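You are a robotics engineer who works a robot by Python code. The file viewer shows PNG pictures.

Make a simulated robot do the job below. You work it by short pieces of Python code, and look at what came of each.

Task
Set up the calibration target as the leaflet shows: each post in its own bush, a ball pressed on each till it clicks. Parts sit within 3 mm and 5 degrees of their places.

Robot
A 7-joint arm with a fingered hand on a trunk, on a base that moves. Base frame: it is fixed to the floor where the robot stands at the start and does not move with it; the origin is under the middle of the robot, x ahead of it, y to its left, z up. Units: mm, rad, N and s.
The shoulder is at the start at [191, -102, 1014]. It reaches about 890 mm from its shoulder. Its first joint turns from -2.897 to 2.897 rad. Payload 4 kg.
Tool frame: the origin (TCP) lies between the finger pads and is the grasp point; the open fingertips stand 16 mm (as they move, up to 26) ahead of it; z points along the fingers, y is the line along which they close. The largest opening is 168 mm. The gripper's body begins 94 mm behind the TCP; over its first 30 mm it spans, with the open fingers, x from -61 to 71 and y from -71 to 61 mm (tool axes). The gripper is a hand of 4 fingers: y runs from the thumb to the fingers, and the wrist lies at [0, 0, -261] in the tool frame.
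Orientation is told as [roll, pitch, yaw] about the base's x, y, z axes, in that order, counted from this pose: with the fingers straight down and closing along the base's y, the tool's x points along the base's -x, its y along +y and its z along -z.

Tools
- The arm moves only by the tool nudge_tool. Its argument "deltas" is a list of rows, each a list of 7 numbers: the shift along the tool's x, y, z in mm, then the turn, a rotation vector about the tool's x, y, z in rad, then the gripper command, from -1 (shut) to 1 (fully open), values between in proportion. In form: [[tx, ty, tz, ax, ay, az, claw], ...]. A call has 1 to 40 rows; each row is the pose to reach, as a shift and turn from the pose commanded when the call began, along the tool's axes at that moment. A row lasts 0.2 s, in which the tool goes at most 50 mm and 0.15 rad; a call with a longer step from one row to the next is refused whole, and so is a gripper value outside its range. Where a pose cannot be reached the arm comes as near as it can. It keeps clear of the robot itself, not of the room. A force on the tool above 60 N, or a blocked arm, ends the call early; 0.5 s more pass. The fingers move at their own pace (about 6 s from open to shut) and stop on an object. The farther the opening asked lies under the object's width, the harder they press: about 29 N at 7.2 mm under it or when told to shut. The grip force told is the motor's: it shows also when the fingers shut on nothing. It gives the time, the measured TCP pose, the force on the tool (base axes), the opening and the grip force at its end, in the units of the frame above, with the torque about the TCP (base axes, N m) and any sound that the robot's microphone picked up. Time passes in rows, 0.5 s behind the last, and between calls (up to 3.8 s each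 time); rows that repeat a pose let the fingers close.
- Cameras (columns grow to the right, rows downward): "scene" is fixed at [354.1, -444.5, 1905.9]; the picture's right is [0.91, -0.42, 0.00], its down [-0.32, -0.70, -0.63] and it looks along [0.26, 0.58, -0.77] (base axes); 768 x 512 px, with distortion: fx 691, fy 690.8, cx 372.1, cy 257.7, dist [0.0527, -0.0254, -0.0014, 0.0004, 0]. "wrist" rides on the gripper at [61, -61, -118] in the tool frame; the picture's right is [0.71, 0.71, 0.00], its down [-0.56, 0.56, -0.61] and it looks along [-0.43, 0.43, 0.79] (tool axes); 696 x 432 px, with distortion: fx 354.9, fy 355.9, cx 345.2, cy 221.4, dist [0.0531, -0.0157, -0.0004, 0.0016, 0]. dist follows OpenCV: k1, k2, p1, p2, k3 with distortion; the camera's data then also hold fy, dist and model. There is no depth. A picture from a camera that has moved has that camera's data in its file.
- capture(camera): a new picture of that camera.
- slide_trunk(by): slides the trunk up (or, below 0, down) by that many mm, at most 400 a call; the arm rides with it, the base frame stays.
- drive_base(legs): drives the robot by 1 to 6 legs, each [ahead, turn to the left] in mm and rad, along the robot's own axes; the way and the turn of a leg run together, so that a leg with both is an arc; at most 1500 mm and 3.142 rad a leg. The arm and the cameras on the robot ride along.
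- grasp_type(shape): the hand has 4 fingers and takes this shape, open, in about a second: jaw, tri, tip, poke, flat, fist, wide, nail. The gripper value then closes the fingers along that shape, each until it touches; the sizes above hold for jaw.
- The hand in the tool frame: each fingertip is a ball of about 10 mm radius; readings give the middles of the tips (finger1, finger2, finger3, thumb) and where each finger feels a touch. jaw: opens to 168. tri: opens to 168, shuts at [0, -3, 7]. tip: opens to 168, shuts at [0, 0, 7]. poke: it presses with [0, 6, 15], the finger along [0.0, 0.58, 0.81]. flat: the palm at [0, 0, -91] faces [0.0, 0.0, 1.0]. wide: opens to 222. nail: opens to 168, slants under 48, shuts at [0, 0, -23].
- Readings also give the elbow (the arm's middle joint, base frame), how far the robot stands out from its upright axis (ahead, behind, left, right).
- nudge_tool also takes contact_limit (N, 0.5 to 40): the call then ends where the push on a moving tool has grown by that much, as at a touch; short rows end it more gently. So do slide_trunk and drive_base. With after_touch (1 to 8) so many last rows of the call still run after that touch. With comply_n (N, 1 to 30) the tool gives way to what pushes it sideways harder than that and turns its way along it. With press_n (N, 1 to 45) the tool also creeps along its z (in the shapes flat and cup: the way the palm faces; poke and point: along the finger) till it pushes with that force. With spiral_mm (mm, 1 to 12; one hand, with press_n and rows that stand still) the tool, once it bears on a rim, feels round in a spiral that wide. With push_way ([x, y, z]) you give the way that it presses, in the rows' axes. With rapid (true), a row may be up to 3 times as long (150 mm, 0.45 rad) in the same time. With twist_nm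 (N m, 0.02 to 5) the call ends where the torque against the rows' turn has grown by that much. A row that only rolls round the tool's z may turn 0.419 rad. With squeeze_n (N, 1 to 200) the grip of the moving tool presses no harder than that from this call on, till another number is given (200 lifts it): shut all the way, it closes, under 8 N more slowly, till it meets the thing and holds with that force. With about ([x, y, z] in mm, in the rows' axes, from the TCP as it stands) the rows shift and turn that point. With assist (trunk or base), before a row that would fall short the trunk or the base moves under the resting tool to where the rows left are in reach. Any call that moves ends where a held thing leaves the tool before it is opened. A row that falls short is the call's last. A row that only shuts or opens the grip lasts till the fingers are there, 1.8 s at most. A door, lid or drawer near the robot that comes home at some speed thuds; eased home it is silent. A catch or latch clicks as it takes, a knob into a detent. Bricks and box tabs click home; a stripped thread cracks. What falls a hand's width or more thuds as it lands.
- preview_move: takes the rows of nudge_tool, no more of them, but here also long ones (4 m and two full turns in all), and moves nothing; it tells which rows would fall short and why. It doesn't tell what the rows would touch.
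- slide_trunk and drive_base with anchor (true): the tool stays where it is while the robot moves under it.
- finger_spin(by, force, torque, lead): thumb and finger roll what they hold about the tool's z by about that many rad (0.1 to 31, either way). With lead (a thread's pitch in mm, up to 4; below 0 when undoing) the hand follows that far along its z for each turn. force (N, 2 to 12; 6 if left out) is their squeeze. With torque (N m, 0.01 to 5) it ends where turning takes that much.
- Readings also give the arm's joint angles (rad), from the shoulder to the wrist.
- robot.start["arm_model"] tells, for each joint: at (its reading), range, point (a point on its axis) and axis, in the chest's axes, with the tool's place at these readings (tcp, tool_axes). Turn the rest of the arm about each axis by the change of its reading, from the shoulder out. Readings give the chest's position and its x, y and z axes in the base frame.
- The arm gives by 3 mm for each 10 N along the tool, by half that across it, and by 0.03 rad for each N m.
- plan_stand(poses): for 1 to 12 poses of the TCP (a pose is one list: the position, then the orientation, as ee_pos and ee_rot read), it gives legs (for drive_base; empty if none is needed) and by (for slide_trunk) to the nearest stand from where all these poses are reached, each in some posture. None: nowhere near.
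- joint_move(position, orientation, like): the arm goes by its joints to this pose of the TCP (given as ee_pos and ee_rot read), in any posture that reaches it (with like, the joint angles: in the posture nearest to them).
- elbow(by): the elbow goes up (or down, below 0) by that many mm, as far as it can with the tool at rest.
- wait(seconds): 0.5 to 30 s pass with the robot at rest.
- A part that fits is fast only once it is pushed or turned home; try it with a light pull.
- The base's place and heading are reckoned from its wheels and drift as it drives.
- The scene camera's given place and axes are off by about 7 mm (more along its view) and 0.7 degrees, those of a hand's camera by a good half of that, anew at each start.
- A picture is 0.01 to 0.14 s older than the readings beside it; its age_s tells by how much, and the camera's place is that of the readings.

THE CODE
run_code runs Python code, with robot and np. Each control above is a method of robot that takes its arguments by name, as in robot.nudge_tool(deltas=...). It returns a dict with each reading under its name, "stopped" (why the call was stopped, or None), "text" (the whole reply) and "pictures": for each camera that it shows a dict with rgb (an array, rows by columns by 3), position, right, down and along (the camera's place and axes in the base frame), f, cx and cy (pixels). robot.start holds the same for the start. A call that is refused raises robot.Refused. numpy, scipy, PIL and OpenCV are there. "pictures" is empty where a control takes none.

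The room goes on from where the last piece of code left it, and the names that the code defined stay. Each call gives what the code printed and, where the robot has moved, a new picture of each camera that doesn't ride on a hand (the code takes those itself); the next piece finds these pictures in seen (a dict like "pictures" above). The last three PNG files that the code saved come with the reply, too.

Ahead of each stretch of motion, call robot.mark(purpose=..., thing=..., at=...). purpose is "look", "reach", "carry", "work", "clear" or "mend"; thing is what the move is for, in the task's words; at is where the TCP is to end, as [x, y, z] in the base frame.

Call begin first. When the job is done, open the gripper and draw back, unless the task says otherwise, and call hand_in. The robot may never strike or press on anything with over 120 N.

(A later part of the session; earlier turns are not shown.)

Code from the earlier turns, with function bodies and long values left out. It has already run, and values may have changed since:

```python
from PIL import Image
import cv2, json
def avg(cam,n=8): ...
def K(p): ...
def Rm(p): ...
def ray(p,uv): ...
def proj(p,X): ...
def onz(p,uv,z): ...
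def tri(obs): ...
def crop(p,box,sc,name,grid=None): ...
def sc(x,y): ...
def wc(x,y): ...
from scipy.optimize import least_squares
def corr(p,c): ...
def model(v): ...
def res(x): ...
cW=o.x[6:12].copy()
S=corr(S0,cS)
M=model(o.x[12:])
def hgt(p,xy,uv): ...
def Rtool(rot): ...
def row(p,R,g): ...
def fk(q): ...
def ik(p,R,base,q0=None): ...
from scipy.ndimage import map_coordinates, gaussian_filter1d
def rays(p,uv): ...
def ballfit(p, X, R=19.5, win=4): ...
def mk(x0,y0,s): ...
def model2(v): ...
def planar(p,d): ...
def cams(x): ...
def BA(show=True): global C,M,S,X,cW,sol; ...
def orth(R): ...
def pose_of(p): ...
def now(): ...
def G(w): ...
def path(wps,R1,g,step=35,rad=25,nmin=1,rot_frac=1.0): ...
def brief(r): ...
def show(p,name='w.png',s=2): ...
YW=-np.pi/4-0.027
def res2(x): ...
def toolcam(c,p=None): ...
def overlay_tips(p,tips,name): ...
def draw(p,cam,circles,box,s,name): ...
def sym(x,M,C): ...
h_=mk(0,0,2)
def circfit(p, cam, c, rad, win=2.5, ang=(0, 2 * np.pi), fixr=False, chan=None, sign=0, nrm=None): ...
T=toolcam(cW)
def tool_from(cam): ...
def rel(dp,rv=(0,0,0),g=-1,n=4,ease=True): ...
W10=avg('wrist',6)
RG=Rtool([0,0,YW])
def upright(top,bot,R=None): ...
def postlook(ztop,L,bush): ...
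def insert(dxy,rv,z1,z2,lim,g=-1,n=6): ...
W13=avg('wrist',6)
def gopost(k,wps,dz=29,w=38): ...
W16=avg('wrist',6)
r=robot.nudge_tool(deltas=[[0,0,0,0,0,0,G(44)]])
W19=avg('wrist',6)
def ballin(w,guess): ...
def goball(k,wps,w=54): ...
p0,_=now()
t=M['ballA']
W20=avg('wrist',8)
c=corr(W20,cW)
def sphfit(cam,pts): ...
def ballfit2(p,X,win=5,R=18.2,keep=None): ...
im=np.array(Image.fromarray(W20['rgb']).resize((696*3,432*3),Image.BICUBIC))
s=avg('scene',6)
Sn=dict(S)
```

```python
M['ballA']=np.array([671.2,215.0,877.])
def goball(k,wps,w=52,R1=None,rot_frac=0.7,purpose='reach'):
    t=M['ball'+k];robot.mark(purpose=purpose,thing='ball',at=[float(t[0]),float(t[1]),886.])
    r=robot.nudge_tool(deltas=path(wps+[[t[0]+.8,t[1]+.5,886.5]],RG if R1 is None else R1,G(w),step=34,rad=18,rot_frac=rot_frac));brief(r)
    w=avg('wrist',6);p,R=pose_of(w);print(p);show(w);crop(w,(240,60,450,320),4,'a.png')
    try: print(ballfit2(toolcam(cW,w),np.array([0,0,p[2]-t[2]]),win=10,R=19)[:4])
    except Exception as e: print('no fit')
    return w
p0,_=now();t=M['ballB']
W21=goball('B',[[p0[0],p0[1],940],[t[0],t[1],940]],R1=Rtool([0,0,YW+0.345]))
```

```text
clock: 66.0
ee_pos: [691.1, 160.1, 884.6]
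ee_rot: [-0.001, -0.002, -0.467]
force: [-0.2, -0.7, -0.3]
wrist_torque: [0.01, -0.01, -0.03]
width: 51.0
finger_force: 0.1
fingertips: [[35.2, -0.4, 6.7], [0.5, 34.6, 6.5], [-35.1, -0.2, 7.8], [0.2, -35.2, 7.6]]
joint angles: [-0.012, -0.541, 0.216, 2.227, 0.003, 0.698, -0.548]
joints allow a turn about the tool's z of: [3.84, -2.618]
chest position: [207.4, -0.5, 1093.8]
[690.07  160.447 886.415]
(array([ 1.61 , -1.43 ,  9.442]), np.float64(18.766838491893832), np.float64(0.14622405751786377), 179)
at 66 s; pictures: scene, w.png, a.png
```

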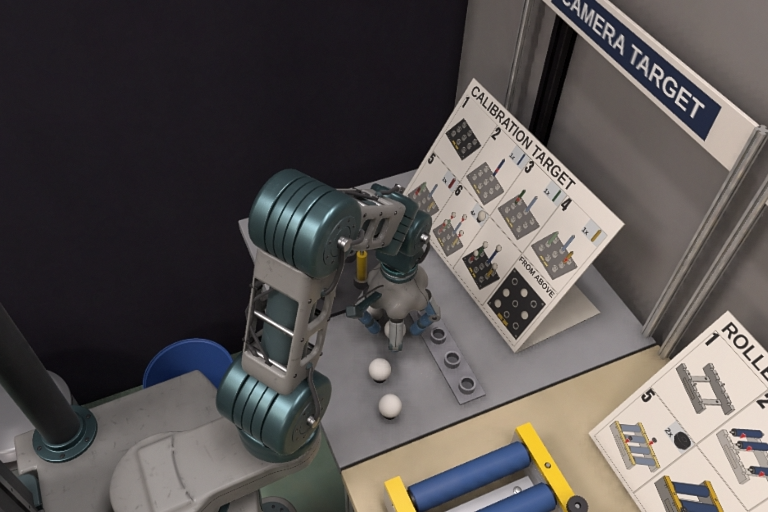

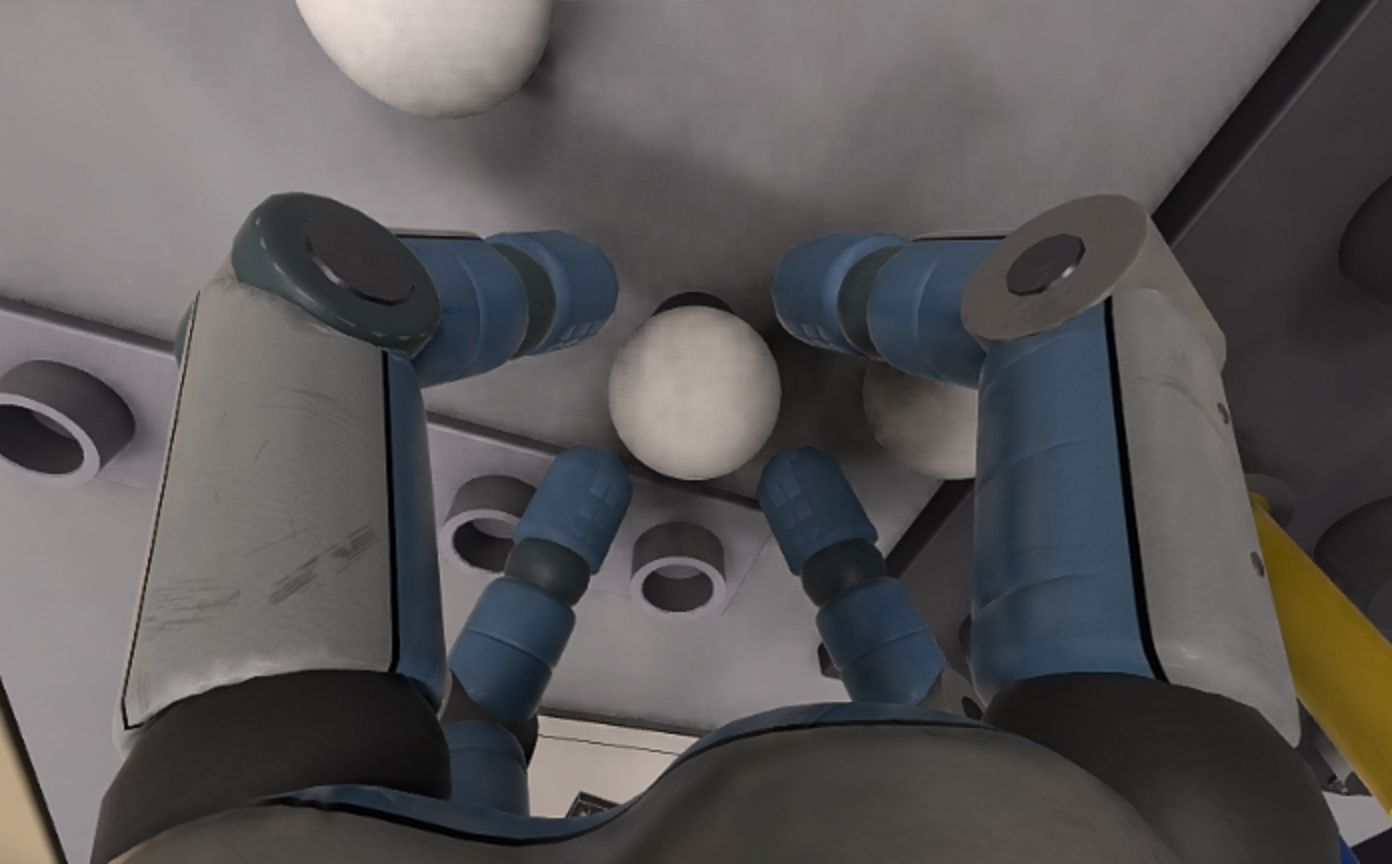

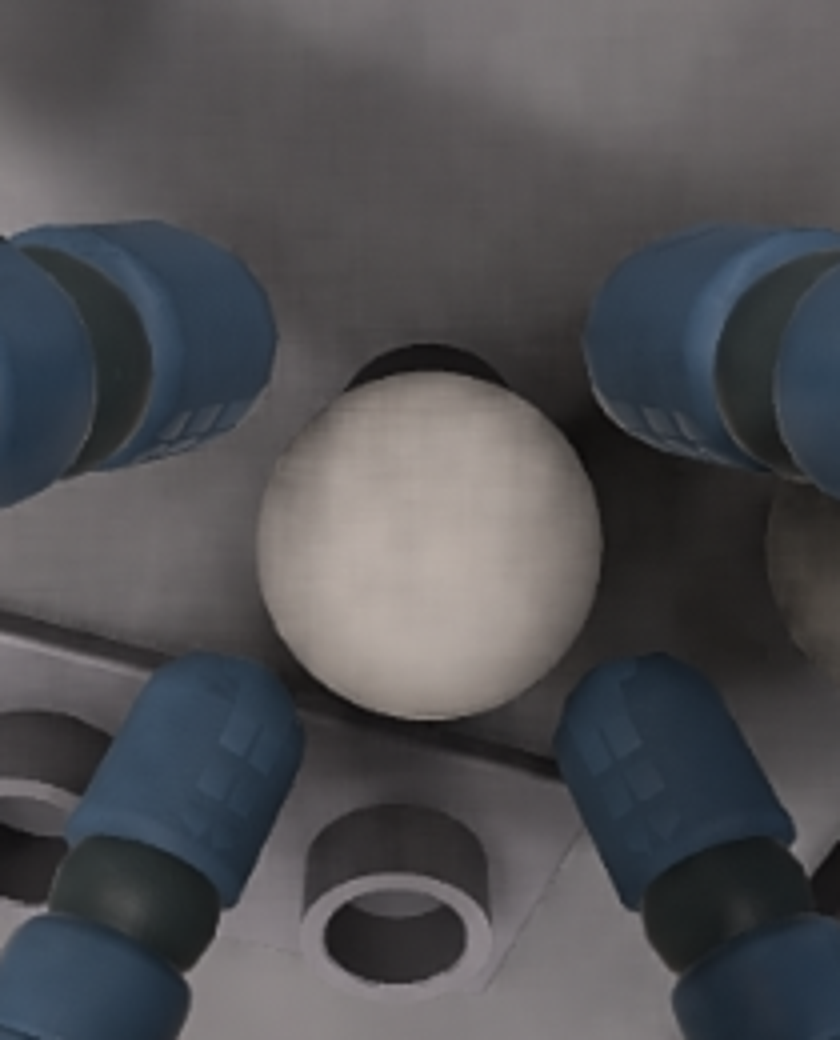

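```python
def collar(w,ctr,h=24,rad=11):
    return circfit(w,T,np.array(ctr)+[0,0,h],rad,win=3,ang=(-np.pi/4-.6,-np.pi/4+.6),fixr=True,sign=1)
print('collar free',circfit(W21,T,[1.6,-1.4,33.4],11,win=3,ang=(-np.pi/4-.85,-np.pi/4+.85),sign=1),collar(W21,[1.6,-1.4,9.4]))
r=robot.nudge_tool(deltas=[[0,0,0,0,0,0,-1]]);brief(r)
W22=w=avg('wrist',8);crop(w,(270,110,430,280),6,'a.png')
print(ballfit2(toolcam(cW,w),np.array([1,-1,9.4]),win=7,R=19)[:4],collar(w,[1.6,-1.4,9.4]),pose_of(w)[0])
```

```text
collar free (array([ 2.534, -2.318, 33.4  ]), np.float64(11.209482958044559), np.float64(0.04094202113291434), 72) (array([ 2.716, -2.457, 33.4  ]), 11, np.float64(0.04887083056285313), 72)
clock: 67.4
ee_pos: [691.1, 160.2, 884.6]
ee_rot: [-0.001, -0.002, -0.469]
force: [-0.1, -0.3, -0.2]
mean force: [-0.14, 0.2, 0.07]
wrist_torque: [0.01, 0.03, 0.01]
width: 33.8
finger_force: 29.2
fingertips: [[24.7, 0.3, 5.7], [-0.3, 23.9, 6.3], [-25.0, -0.5, 5.5], [0.2, -25.1, 5.9]]
touch: [[19.3, 0.4, 7.6], [-0.3, 18.7, 8.0], [-18.8, 0.2, 8.8], [0.5, -18.9, 7.7]]
joint angles: [-0.012, -0.541, 0.215, 2.227, 0.003, 0.696, -0.548]
joints allow a turn about the tool's z of: [3.84, -2.618]
chest position: [207.5, -0.4, 1093.8]
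(array([ 1.447, -1.279,  9.4  ]), np.float64(18.767361769459757), np.float64(0.10569959946186687), 127) (array([ 2.631, -2.44 , 33.4  ]), 11, np.float64(0.050807033145561675), 72) [690.035 160.551 886.361]
at 67 s; pictures: scene, a.png
```

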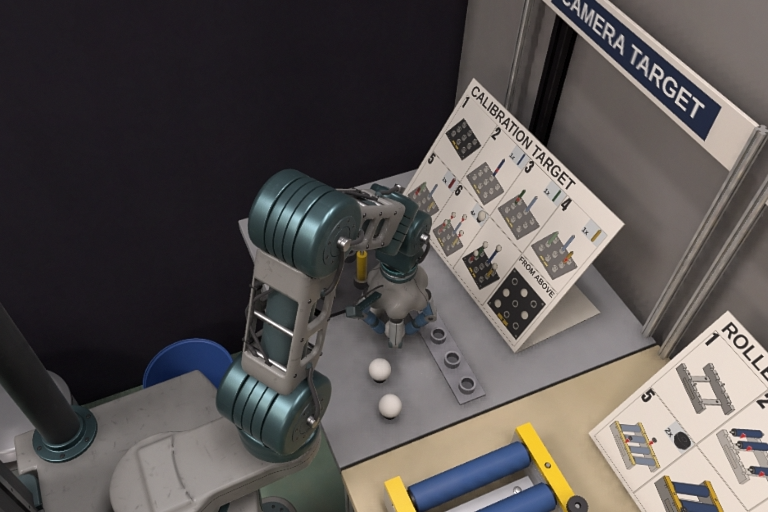

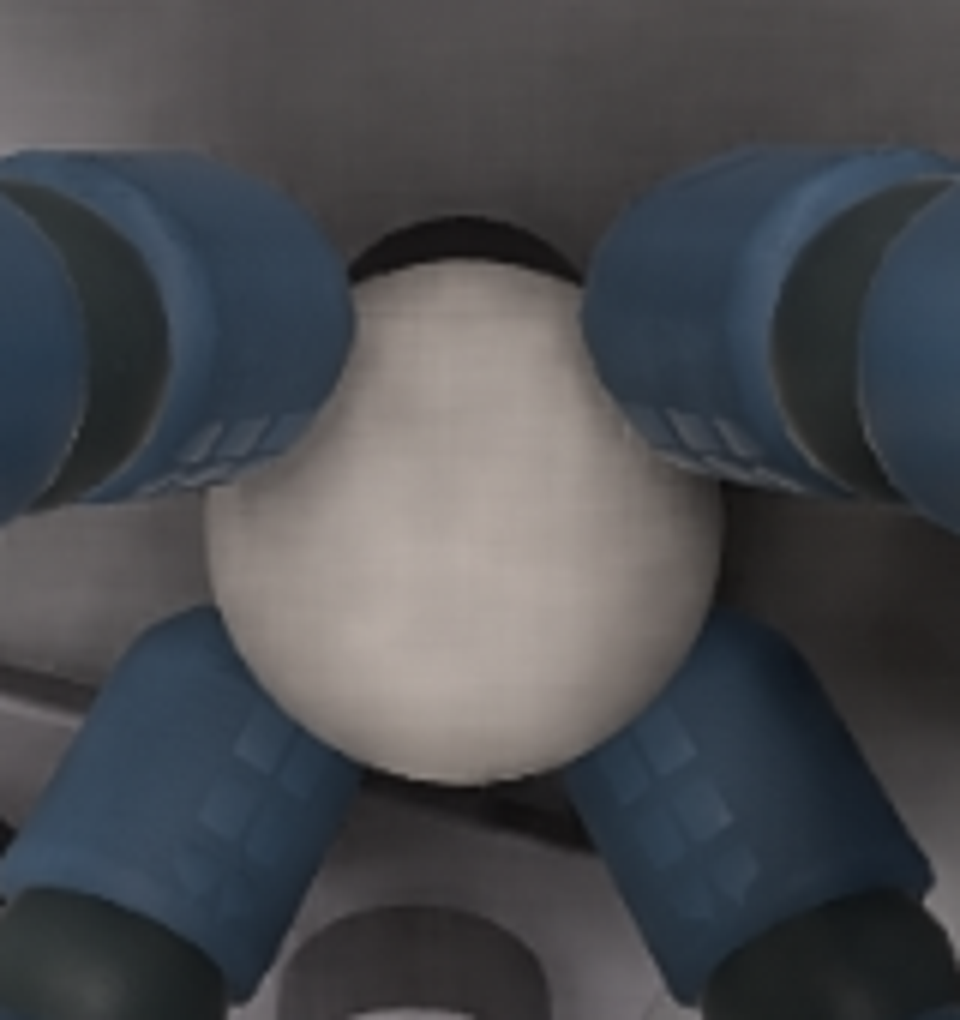

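```python
PT={}
for nm,w_,bu,L,uvp in (('red',W19,'FL',60,h_(683,483)),('yellow',W16,'MR',85,None),('green',W13,'ML',110,None),('blue',W10,'BM',135,mk(240,60,4)(457,903))):
    c=corr(w_,cW);p,R=pose_of(w_);b=circfit(w_,c,M[bu]+[.6,1,0],16,win=4);tp=circfit(w_,c,np.r_[b[0][:2],861.3+L],9,win=6)
    PT[nm]=np.r_[(b[0][:2]+tp[0][:2])/2+[1,0],861.3+L]
    print(nm,b[:2],tp[:2],hgt(c,tp[0][:2],uvp) if uvp else '')
```

```text
red (array([615.191, 432.868, 881.643]), np.float64(15.918107122619189)) (array([615.482, 432.637, 921.3  ]), np.float64(9.03104086929109)) (np.float64(930.8), np.float64(0.1))
yellow (array([683.981, 291.672, 881.643]), np.float64(16.138832456319474)) (array([684.694, 291.65 , 946.3  ]), np.float64(9.205695843028897)) 
green (array([687.14 , 431.067, 881.643]), np.float64(15.997705177660094)) (array([687.803, 430.869, 971.3  ]), np.float64(9.056188903075766)) 
blue (array([754.508, 358.242, 881.643]), np.float64(16.072234787076273)) (array([754.834, 358.194, 996.3  ]), np.float64(9.077545378769198)) (np.float64(1006.2), np.float64(0.52))
at 67 s; pictures: none, as the robot has not moved
```

```python
BU={'red':'FL','yellow':'MR','green':'ML','blue':'BM'};BIAS=np.array([.75,-.7,0])
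def balllook(k,zc=10.8):
    w=avg('wrist',8);s=avg('scene',8);p,R=pose_of(w);c=corr(w,cW);cs=[]
    try:
        f=ballfit2(toolcam(cW,w),np.array([.8,-.7,zc]),win=7,R=19);print('ball',f[:4],'world',p+R@f[0])
        m=circfit(w,T,[.8,-.7,zc+26],12,win=3,ang=(-np.pi/4-.6,-np.pi/4+.6),fixr=True,sign=1);print('mouth',m,'world',p+R@m[0]);cs.append((p+R@m[0],12,(255,0,255)))
        b=circfit(w,c,np.r_[PT[k][:2]-[1,0],881.5],16,win=4,ang=(np.pi-1.7,np.pi+1.7));print('bush',b);cs+=[(b[0],16,(255,255,0)),(np.r_[b[0][:2],PT[k][2]],9,(0,255,255))]
        for o_ in ('FR','FM','MM','BR','BL'):
            u=proj(c,M[o_])[0]
            if 40<u[0]<656 and 25<u[1]<115: print(o_,circfit(w,c,M[o_]+b[0]-M[BU[k]],16,win=3)[0]-M[o_]+M[BU[k]])
    except Exception as e: print('fit failed',e)
    print('tcp',p,R[:,2])
    draw(w,c,cs,(280,50,420,250),6,'a.png')
    u=proj(S,PT[k])[0].astype(int);draw(s,S,[(np.r_[M[BU[k]][:2],PT[k][2]],9,(0,255,255))],(u[0]-35,u[1]-45,u[0]+35,u[1]+35),11,'b.png');show(w)
    return w,s
t=PT['red']+[0,0,51.2];p0,_=now()
robot.mark(purpose='carry',thing='ball',at=t.tolist())
r=robot.nudge_tool(deltas=path([[p0[0],p0[1],985],[650,280,1008],[t[0],t[1],1005],t],RG,-1,step=32));brief(r)
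W23,S23=balllook('red')
```

```text
clock: 71.2
ee_pos: [616.3, 431.9, 970.4]
ee_rot: [0.004, -0.002, -0.809]
force: [-0.3, 0.1, -0.7]
wrist_torque: [0.0, 0.0, 0.01]
width: 33.7
finger_force: 29.0
fingertips: [[24.7, 0.3, 5.7], [-0.3, 23.9, 6.3], [-25.0, -0.5, 5.5], [0.2, -25.1, 5.9]]
touch: [[18.5, 0.6, 7.6], [-0.1, 19.7, 8.1], [-19.4, -0.1, 8.1], [0.2, -19.3, 7.6]]
joint angles: [-0.559, -0.468, 0.37, 1.656, 0.007, 1.112, 0.262]
joints allow a turn about the tool's z of: [2.967, -3.316]
chest position: [207.5, -0.3, 1093.8]
ball (array([ 0.722, -0.701, 10.8  ]), np.float64(18.92983368395408), np.float64(0.18932029693986843), 126) world [614.625 432.018 960.388]
mouth (array([ 0.606, -0.435, 36.8  ]), 12, np.float64(0.09924420211678164), 62) world [615.016 432.126 934.39 ]
bush (array([616.145, 432.521, 881.5  ]), np.float64(15.934553469590991), np.float64(0.05909943991091904), 72)
tcp [615.582 431.978 971.193] [ 0.005  0.    -1.   ]
at 71 s; pictures: scene, a.png, b.png, w.png
```

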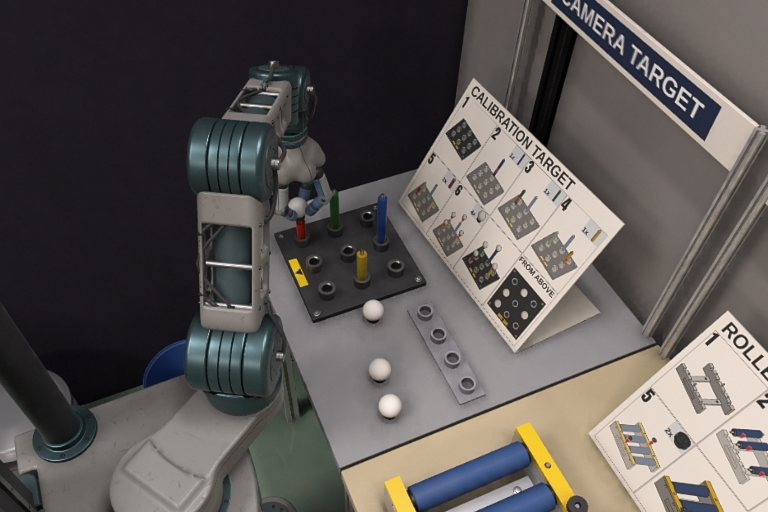

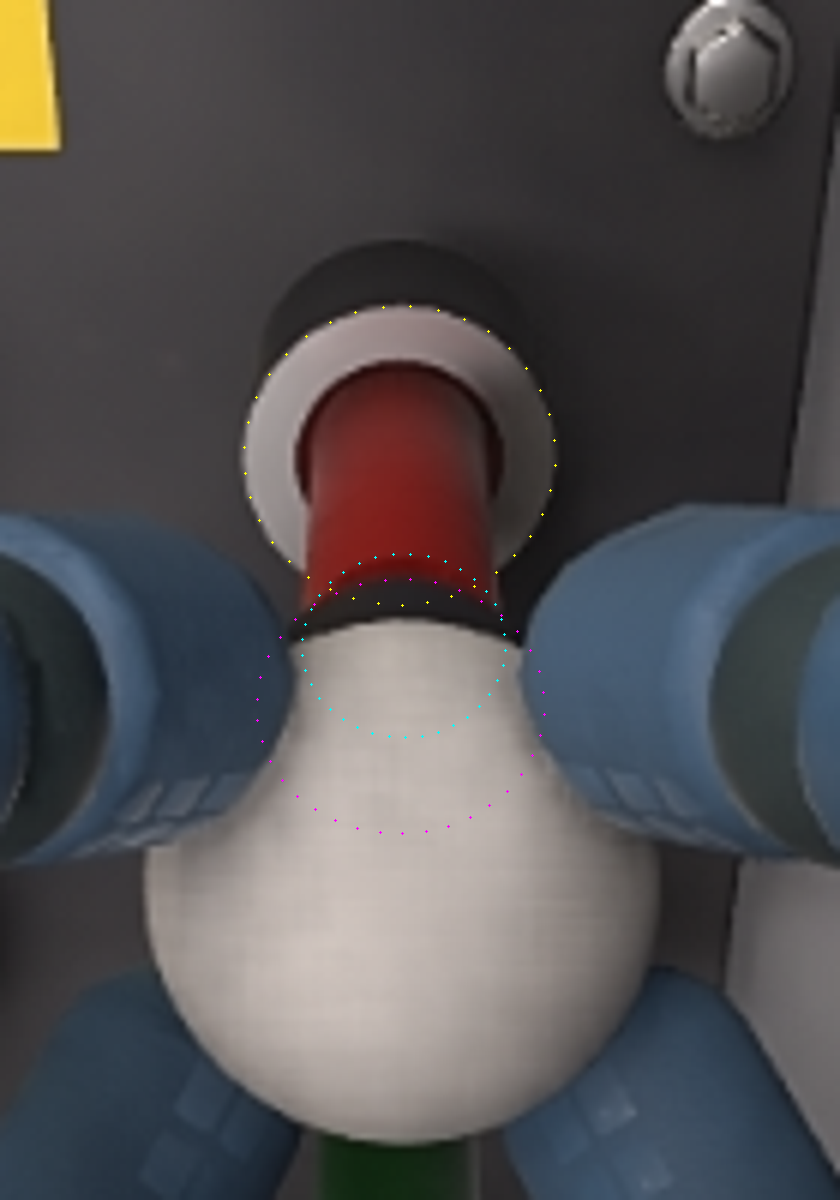

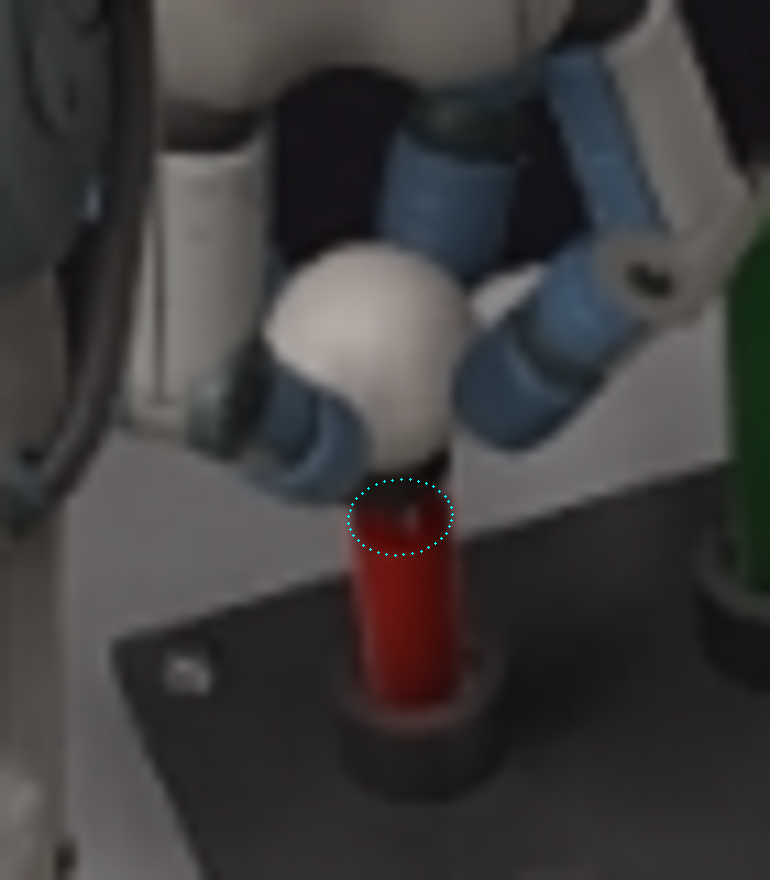

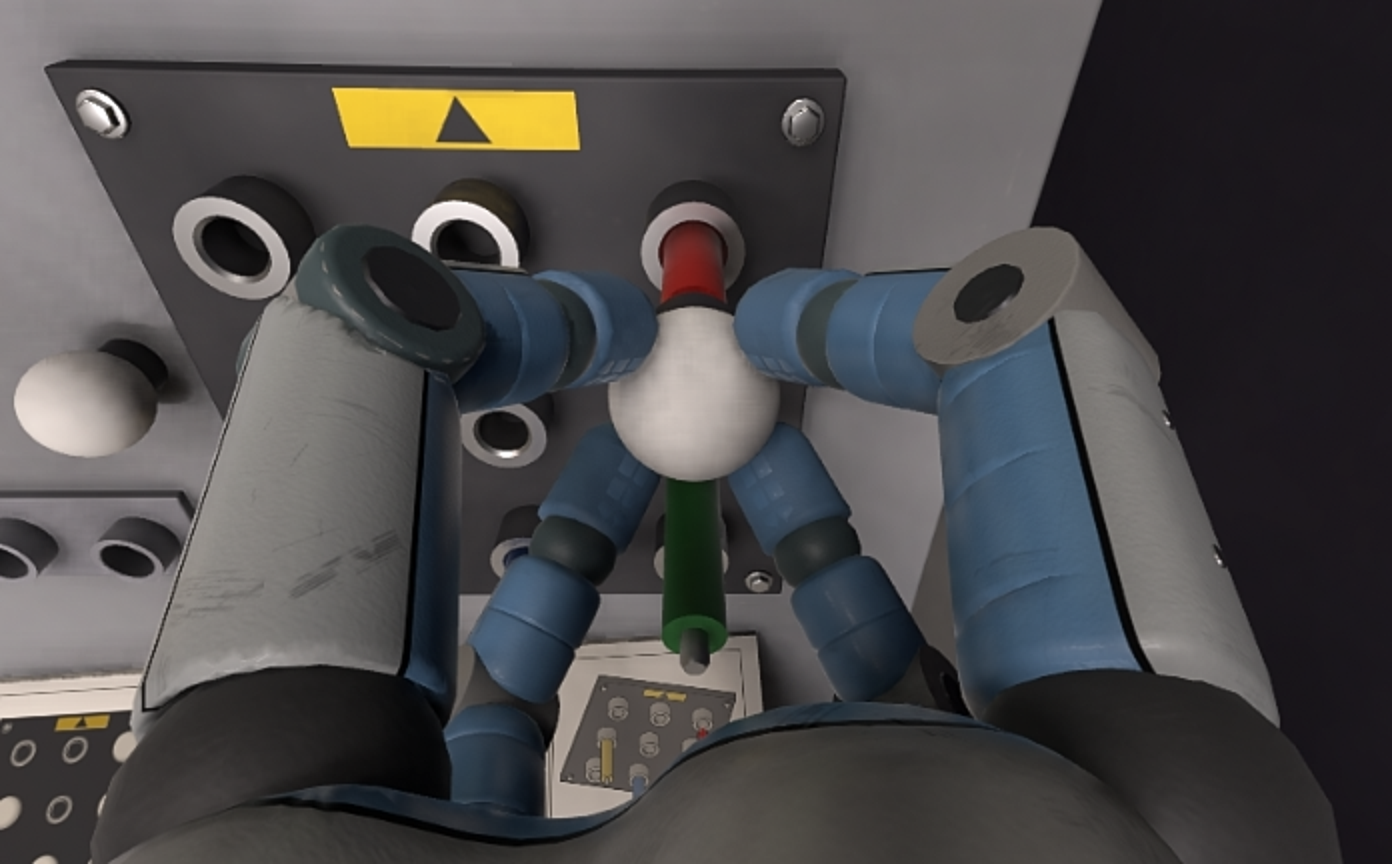

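```python
robot.mark(purpose='work',thing='ball',at=[617,432,957])
r=insert([1.2,0.3],[0,0,0],1.5,22,8,n=5);brief(r)
w=avg('wrist',6);print(pose_of(w)[0],ballfit2(toolcam(cW,w),np.array([.8,-.7,10.8]),win=7,R=19)[:4]);crop(w,(280,50,420,250),5,'a.png')
crop(avg('scene',6),(265,175,335,255),10,'b.png')
```

```text
clock: 73.5
ee_pos: [619.2, 433.4, 957.4]
ee_rot: [0.004, -0.002, -0.809]
force: [0.6, -0.4, 2.5]
wrist_torque: [-0.01, -0.03, -0.02]
width: 34.1
finger_force: 29.0
fingertips: [[24.7, 0.3, 5.7], [-0.3, 23.9, 6.3], [-25.0, -0.5, 5.5], [-0.4, -24.6, 5.4]]
touch: [[18.6, -0.3, 8.1], [-0.2, 18.7, 7.9], [-19.3, -0.1, 7.4], [-0.1, -18.5, 7.6]]
joint angles: [-0.555, -0.468, 0.394, 1.67, 0.007, 1.073, 0.258]
joints allow a turn about the tool's z of: [2.967, -3.316]
chest position: [207.4, -0.4, 1093.8]
heard: snap
stopped in row 8: the force on the tool changed by as much as was asked; the commanded pose now lies on the row's line, as far along as the tool got
[617.684 432.287 958.491] (array([ 0.711, -0.666, 10.8  ]), np.float64(18.941609404784476), np.float64(0.19779356648404706), 126)
at 73 s; pictures: scene, a.png, b.png
```

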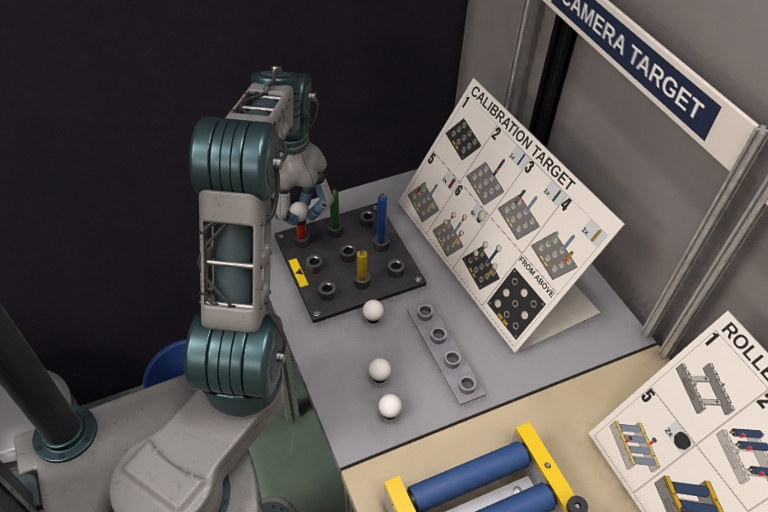

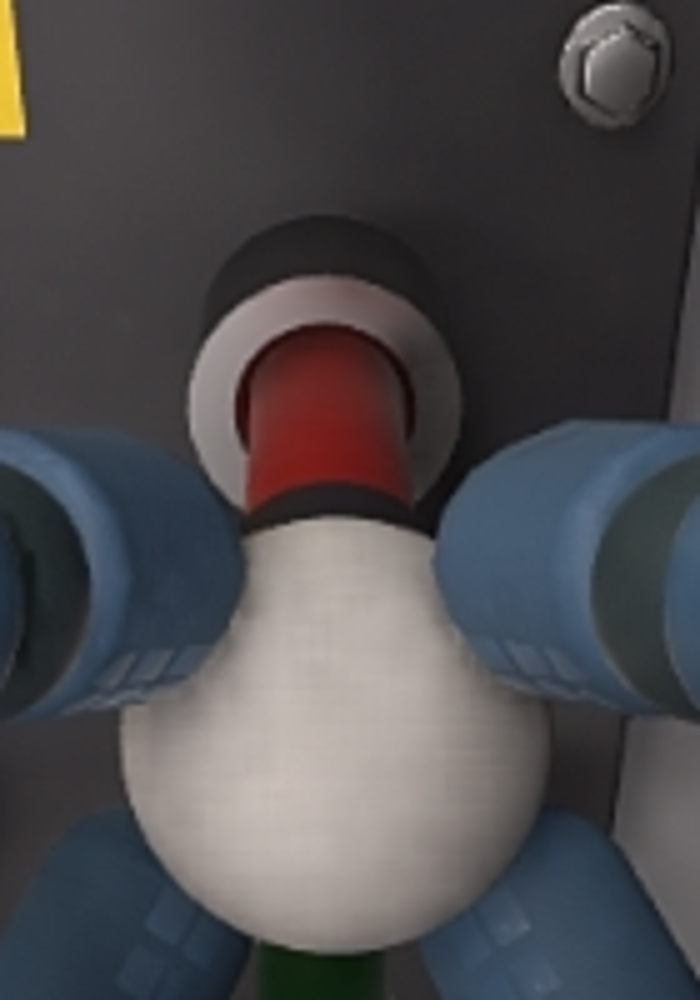

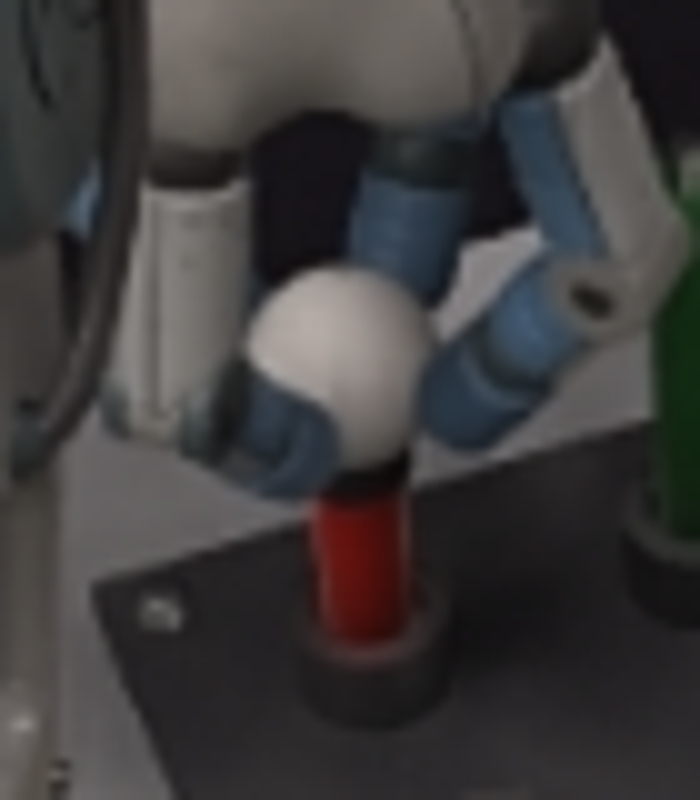

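```python
def scene_balls(ks):
    s=avg('scene',6);Sn=dict(S);Sn['rgb']=s['rgb']
    for k in ks:
        try: f=ballfit(Sn,M['ball'+k],18.5);print(k,M['ball'+k],onz(S,f[0],877),f[2:])
        except Exception: print(k,'not seen')
scene_balls('ACD')
def release(z):
    p0,_=now();robot.mark(purpose='clear',thing='ball',at=[float(p0[0]),float(p0[1]),z])
    r=robot.nudge_tool(deltas=[[0,0,0,0,0,0,G(53)]]);print('open',r['force'],r['width'],r['finger_force']);assert r['finger_force']<3 and r['width']>48
def hoverball(k,wps,z=935):
    t=M['ball'+k];robot.mark(purpose='reach',thing='ball',at=[float(t[0]),float(t[1]),885.5])
    r=robot.nudge_tool(deltas=path(wps+[[t[0]+1,t[1],z]],RG,G(53),step=34,rad=20));print(r['ee_pos'],r['force'],r['stopped'])
    w=avg('wrist',6);p,R=pose_of(w);show(w)
    f=ballfit2(corr(w,cW),np.r_[t[:2],875.],win=9,R=19);print('tcp',p,'ball',f[:4]);return f
release(1005);p0,_=now();t=M['ballA']
f=hoverball('A',[[p0[0],p0[1],1008],[t[0],t[1],1000]])
```

```text
A [671.2 215.  877. ] [670.931 214.416 877.   ] (np.float64(0.10168144971283852), 90)
C [630.27   97.819 876.973] [630.439  97.716 877.   ] (np.float64(0.09688515489365496), 90)
D [617.014  29.585 876.973] [617.138  29.563 877.   ] (np.float64(0.0961386690970106), 90)
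open [0.2, -1.2, -0.3] 52.9 0.1
[672.5, 213.6, 935.2] [0.8, -0.6, -0.8] None
tcp [671.962 216.31  937.552] ball (array([672.459, 217.283, 875.   ]), np.float64(18.991361287987225), np.float64(0.1053044320118496), 180)
at 77 s; pictures: scene, w.png
```

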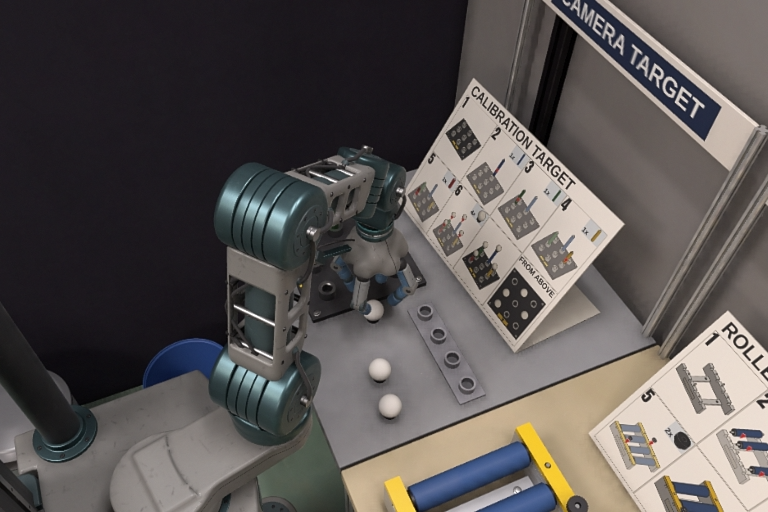

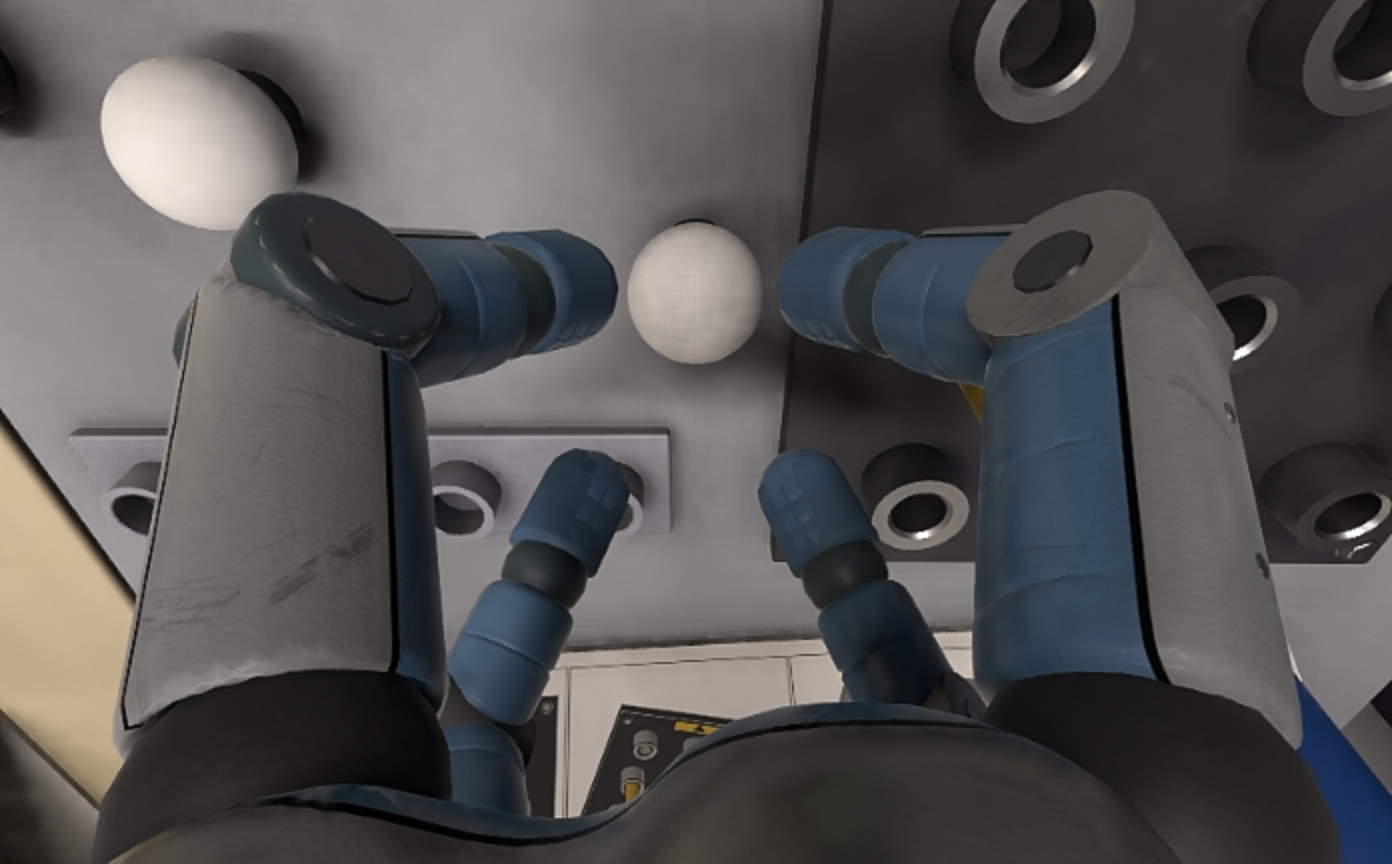

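```python
def grabball(f):
    p,_=now();t=np.r_[f[0][:2]+[1,0],885.8]
    r=robot.nudge_tool(deltas=rel(t-p,g=G(53),n=4));print(r['ee_pos'],r['force'],r['stopped'])
    w=avg('wrist',6);c=toolcam(cW,w);b=ballfit2(c,np.array([.8,-.7,10.8]),win=9,R=19);q=c['position']+(b[0]-c['position'])*18.95/b[1]
    print('ball in tool',b[:4],q-BIAS);crop(w,(270,110,430,280),5,'b.png')
    off=((q+b[0])/2-BIAS)[:2]
    if np.linalg.norm(off)>1.8: print('off centre',off);return None
    r=robot.nudge_tool(deltas=[[0,0,0,0,0,0,-1]]);print(r['width'],r['finger_force'],r.get('touch'),r['fingertips'])
    w=avg('wrist',6);crop(w,(270,110,430,280),5,'a.png')
    print('held',ballfit2(toolcam(cW,w),np.array([.8,-.7,10.8]),win=7,R=19)[:4],circfit(w,T,[.8,-.7,36.8],12,win=3,ang=(-np.pi/4-.6,-np.pi/4+.6),fixr=True,sign=1),pose_of(w)[0]);return r
r=grabball(f)
```

```text
[672.4, 214.5, 882.9] [-0.2, -0.3, 0.2] None
ball in tool (array([-0.635,  0.4  , 10.8  ]), np.float64(19.307507312471273), np.float64(0.10974479129400057), 177) [-0.23 -0.1   8.38]
33.7 29.2 [[19.1, 1.3, 4.3], [-0.2, 20.5, 5.1], [-18.4, 1.7, 5.2], [1.5, -17.3, 4.8]] [[24.9, -0.4, 6.5], [0.6, 25.4, 6.2], [-24.8, -0.5, 6.5], [-0.3, -23.0, 5.5]]
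held (array([-1.072,  3.176, 10.8  ]), np.float64(19.532425172369333), np.float64(0.10782933169414985), 128) (array([-0.053, -0.121, 36.8  ]), 12, np.float64(0.05252464741051277), 39) [673.54  215.258 884.261]
at 80 s; pictures: scene, b.png, a.png
```

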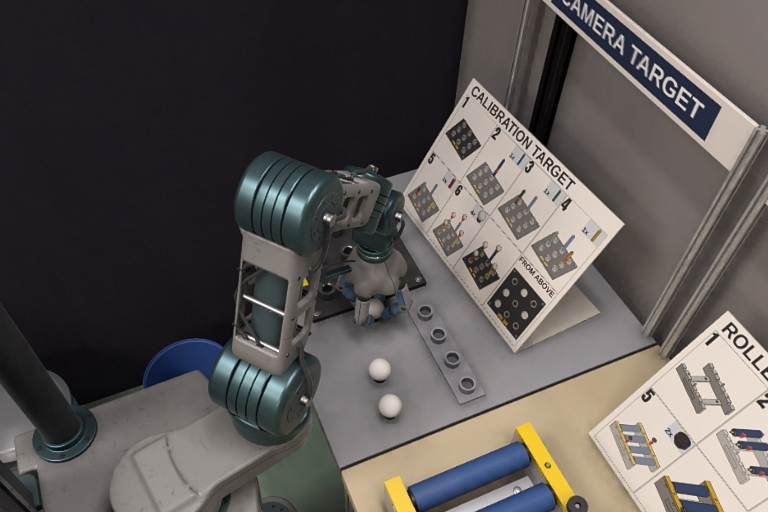

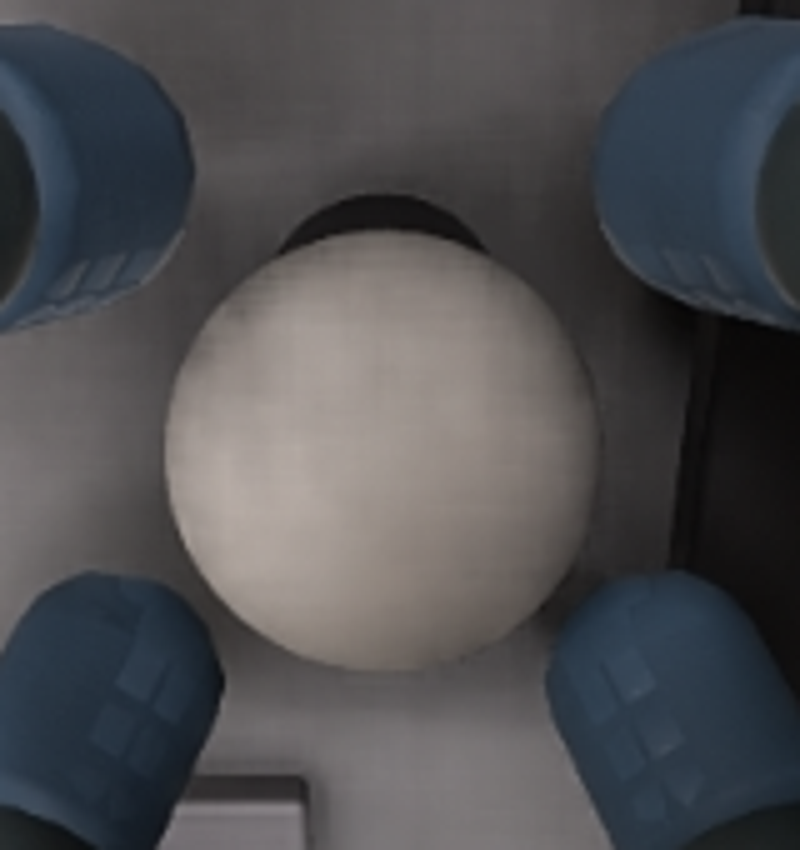

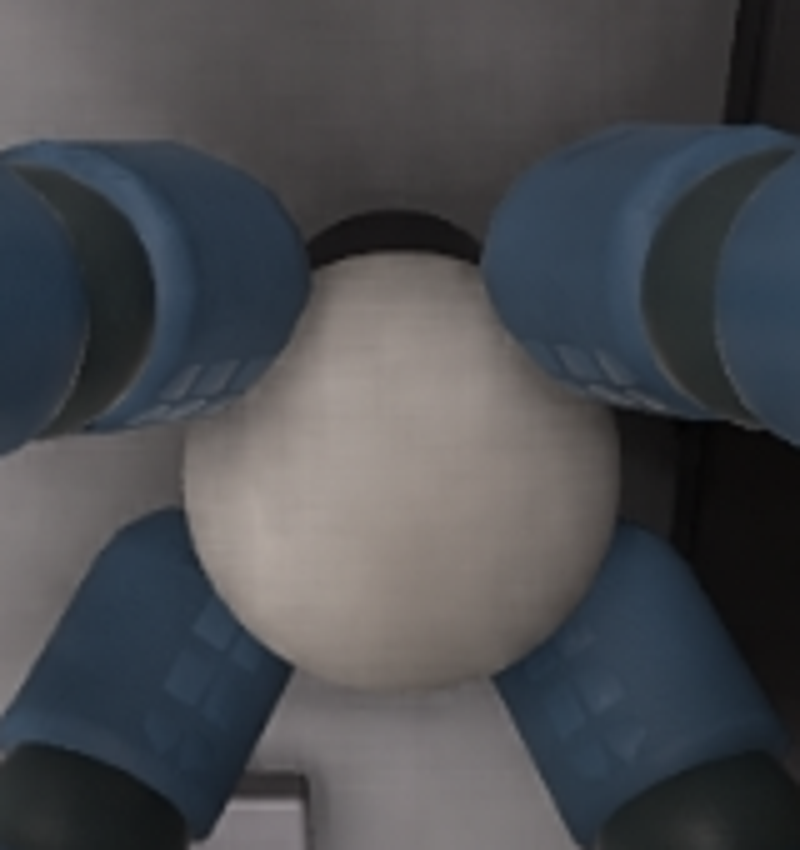

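```python
mouth=np.array([.45,.6,32.9]);R1=upright([.4,1.7,6.9],mouth)
t=np.array([684.5,291.2,946.3+15])-R1@mouth;p0,_=now()
robot.mark(purpose='carry',thing='ball',at=t.tolist())
r=robot.nudge_tool(deltas=path([[p0[0],p0[1],1015],[t[0],t[1],1017],t],R1,-1,step=30));brief(r)
W24,S24=balllook('yellow',zc=6.9)
```

```text
clock: 82.6
ee_pos: [683.3, 290.2, 994.3]
ee_rot: [0.041, 0.001, -0.815]
force: [0.0, 0.1, -0.3]
wrist_torque: [-0.04, -0.02, 0.01]
width: 33.7
finger_force: 29.1
fingertips: [[24.9, -0.4, 6.5], [0.6, 25.4, 6.2], [-24.8, -0.5, 6.5], [-0.3, -23.0, 5.5]]
touch: [[19.2, 0.9, 4.4], [-1.6, 20.5, 5.9], [-19.2, 0.5, 5.6], [0.5, -17.0, 4.8]]
joint angles: [-0.297, -0.452, 0.131, 1.899, -0.002, 1.07, -0.003]
joints allow a turn about the tool's z of: [3.316, -3.142]
chest position: [207.5, -0.4, 1093.8]
ball (array([0.771, 1.129, 6.9  ]), np.float64(18.97569041553385), np.float64(0.19068246204613337), 129) world [683.164 291.079 987.437]
mouth (array([ 0.576,  0.869, 32.9  ]), 12, np.float64(0.05416611435853369), 72) world [683.852 291.479 961.447]
bush (array([681.986, 291.032, 881.5  ]), np.float64(15.938196883509322), np.float64(0.061424736248462786), 72)
MM [682.293 291.024 881.5  ]
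tcp [682.674 289.553 994.286] [ 0.029  0.028 -0.999]
at 83 s; pictures: scene, a.png, b.png, w.png
```

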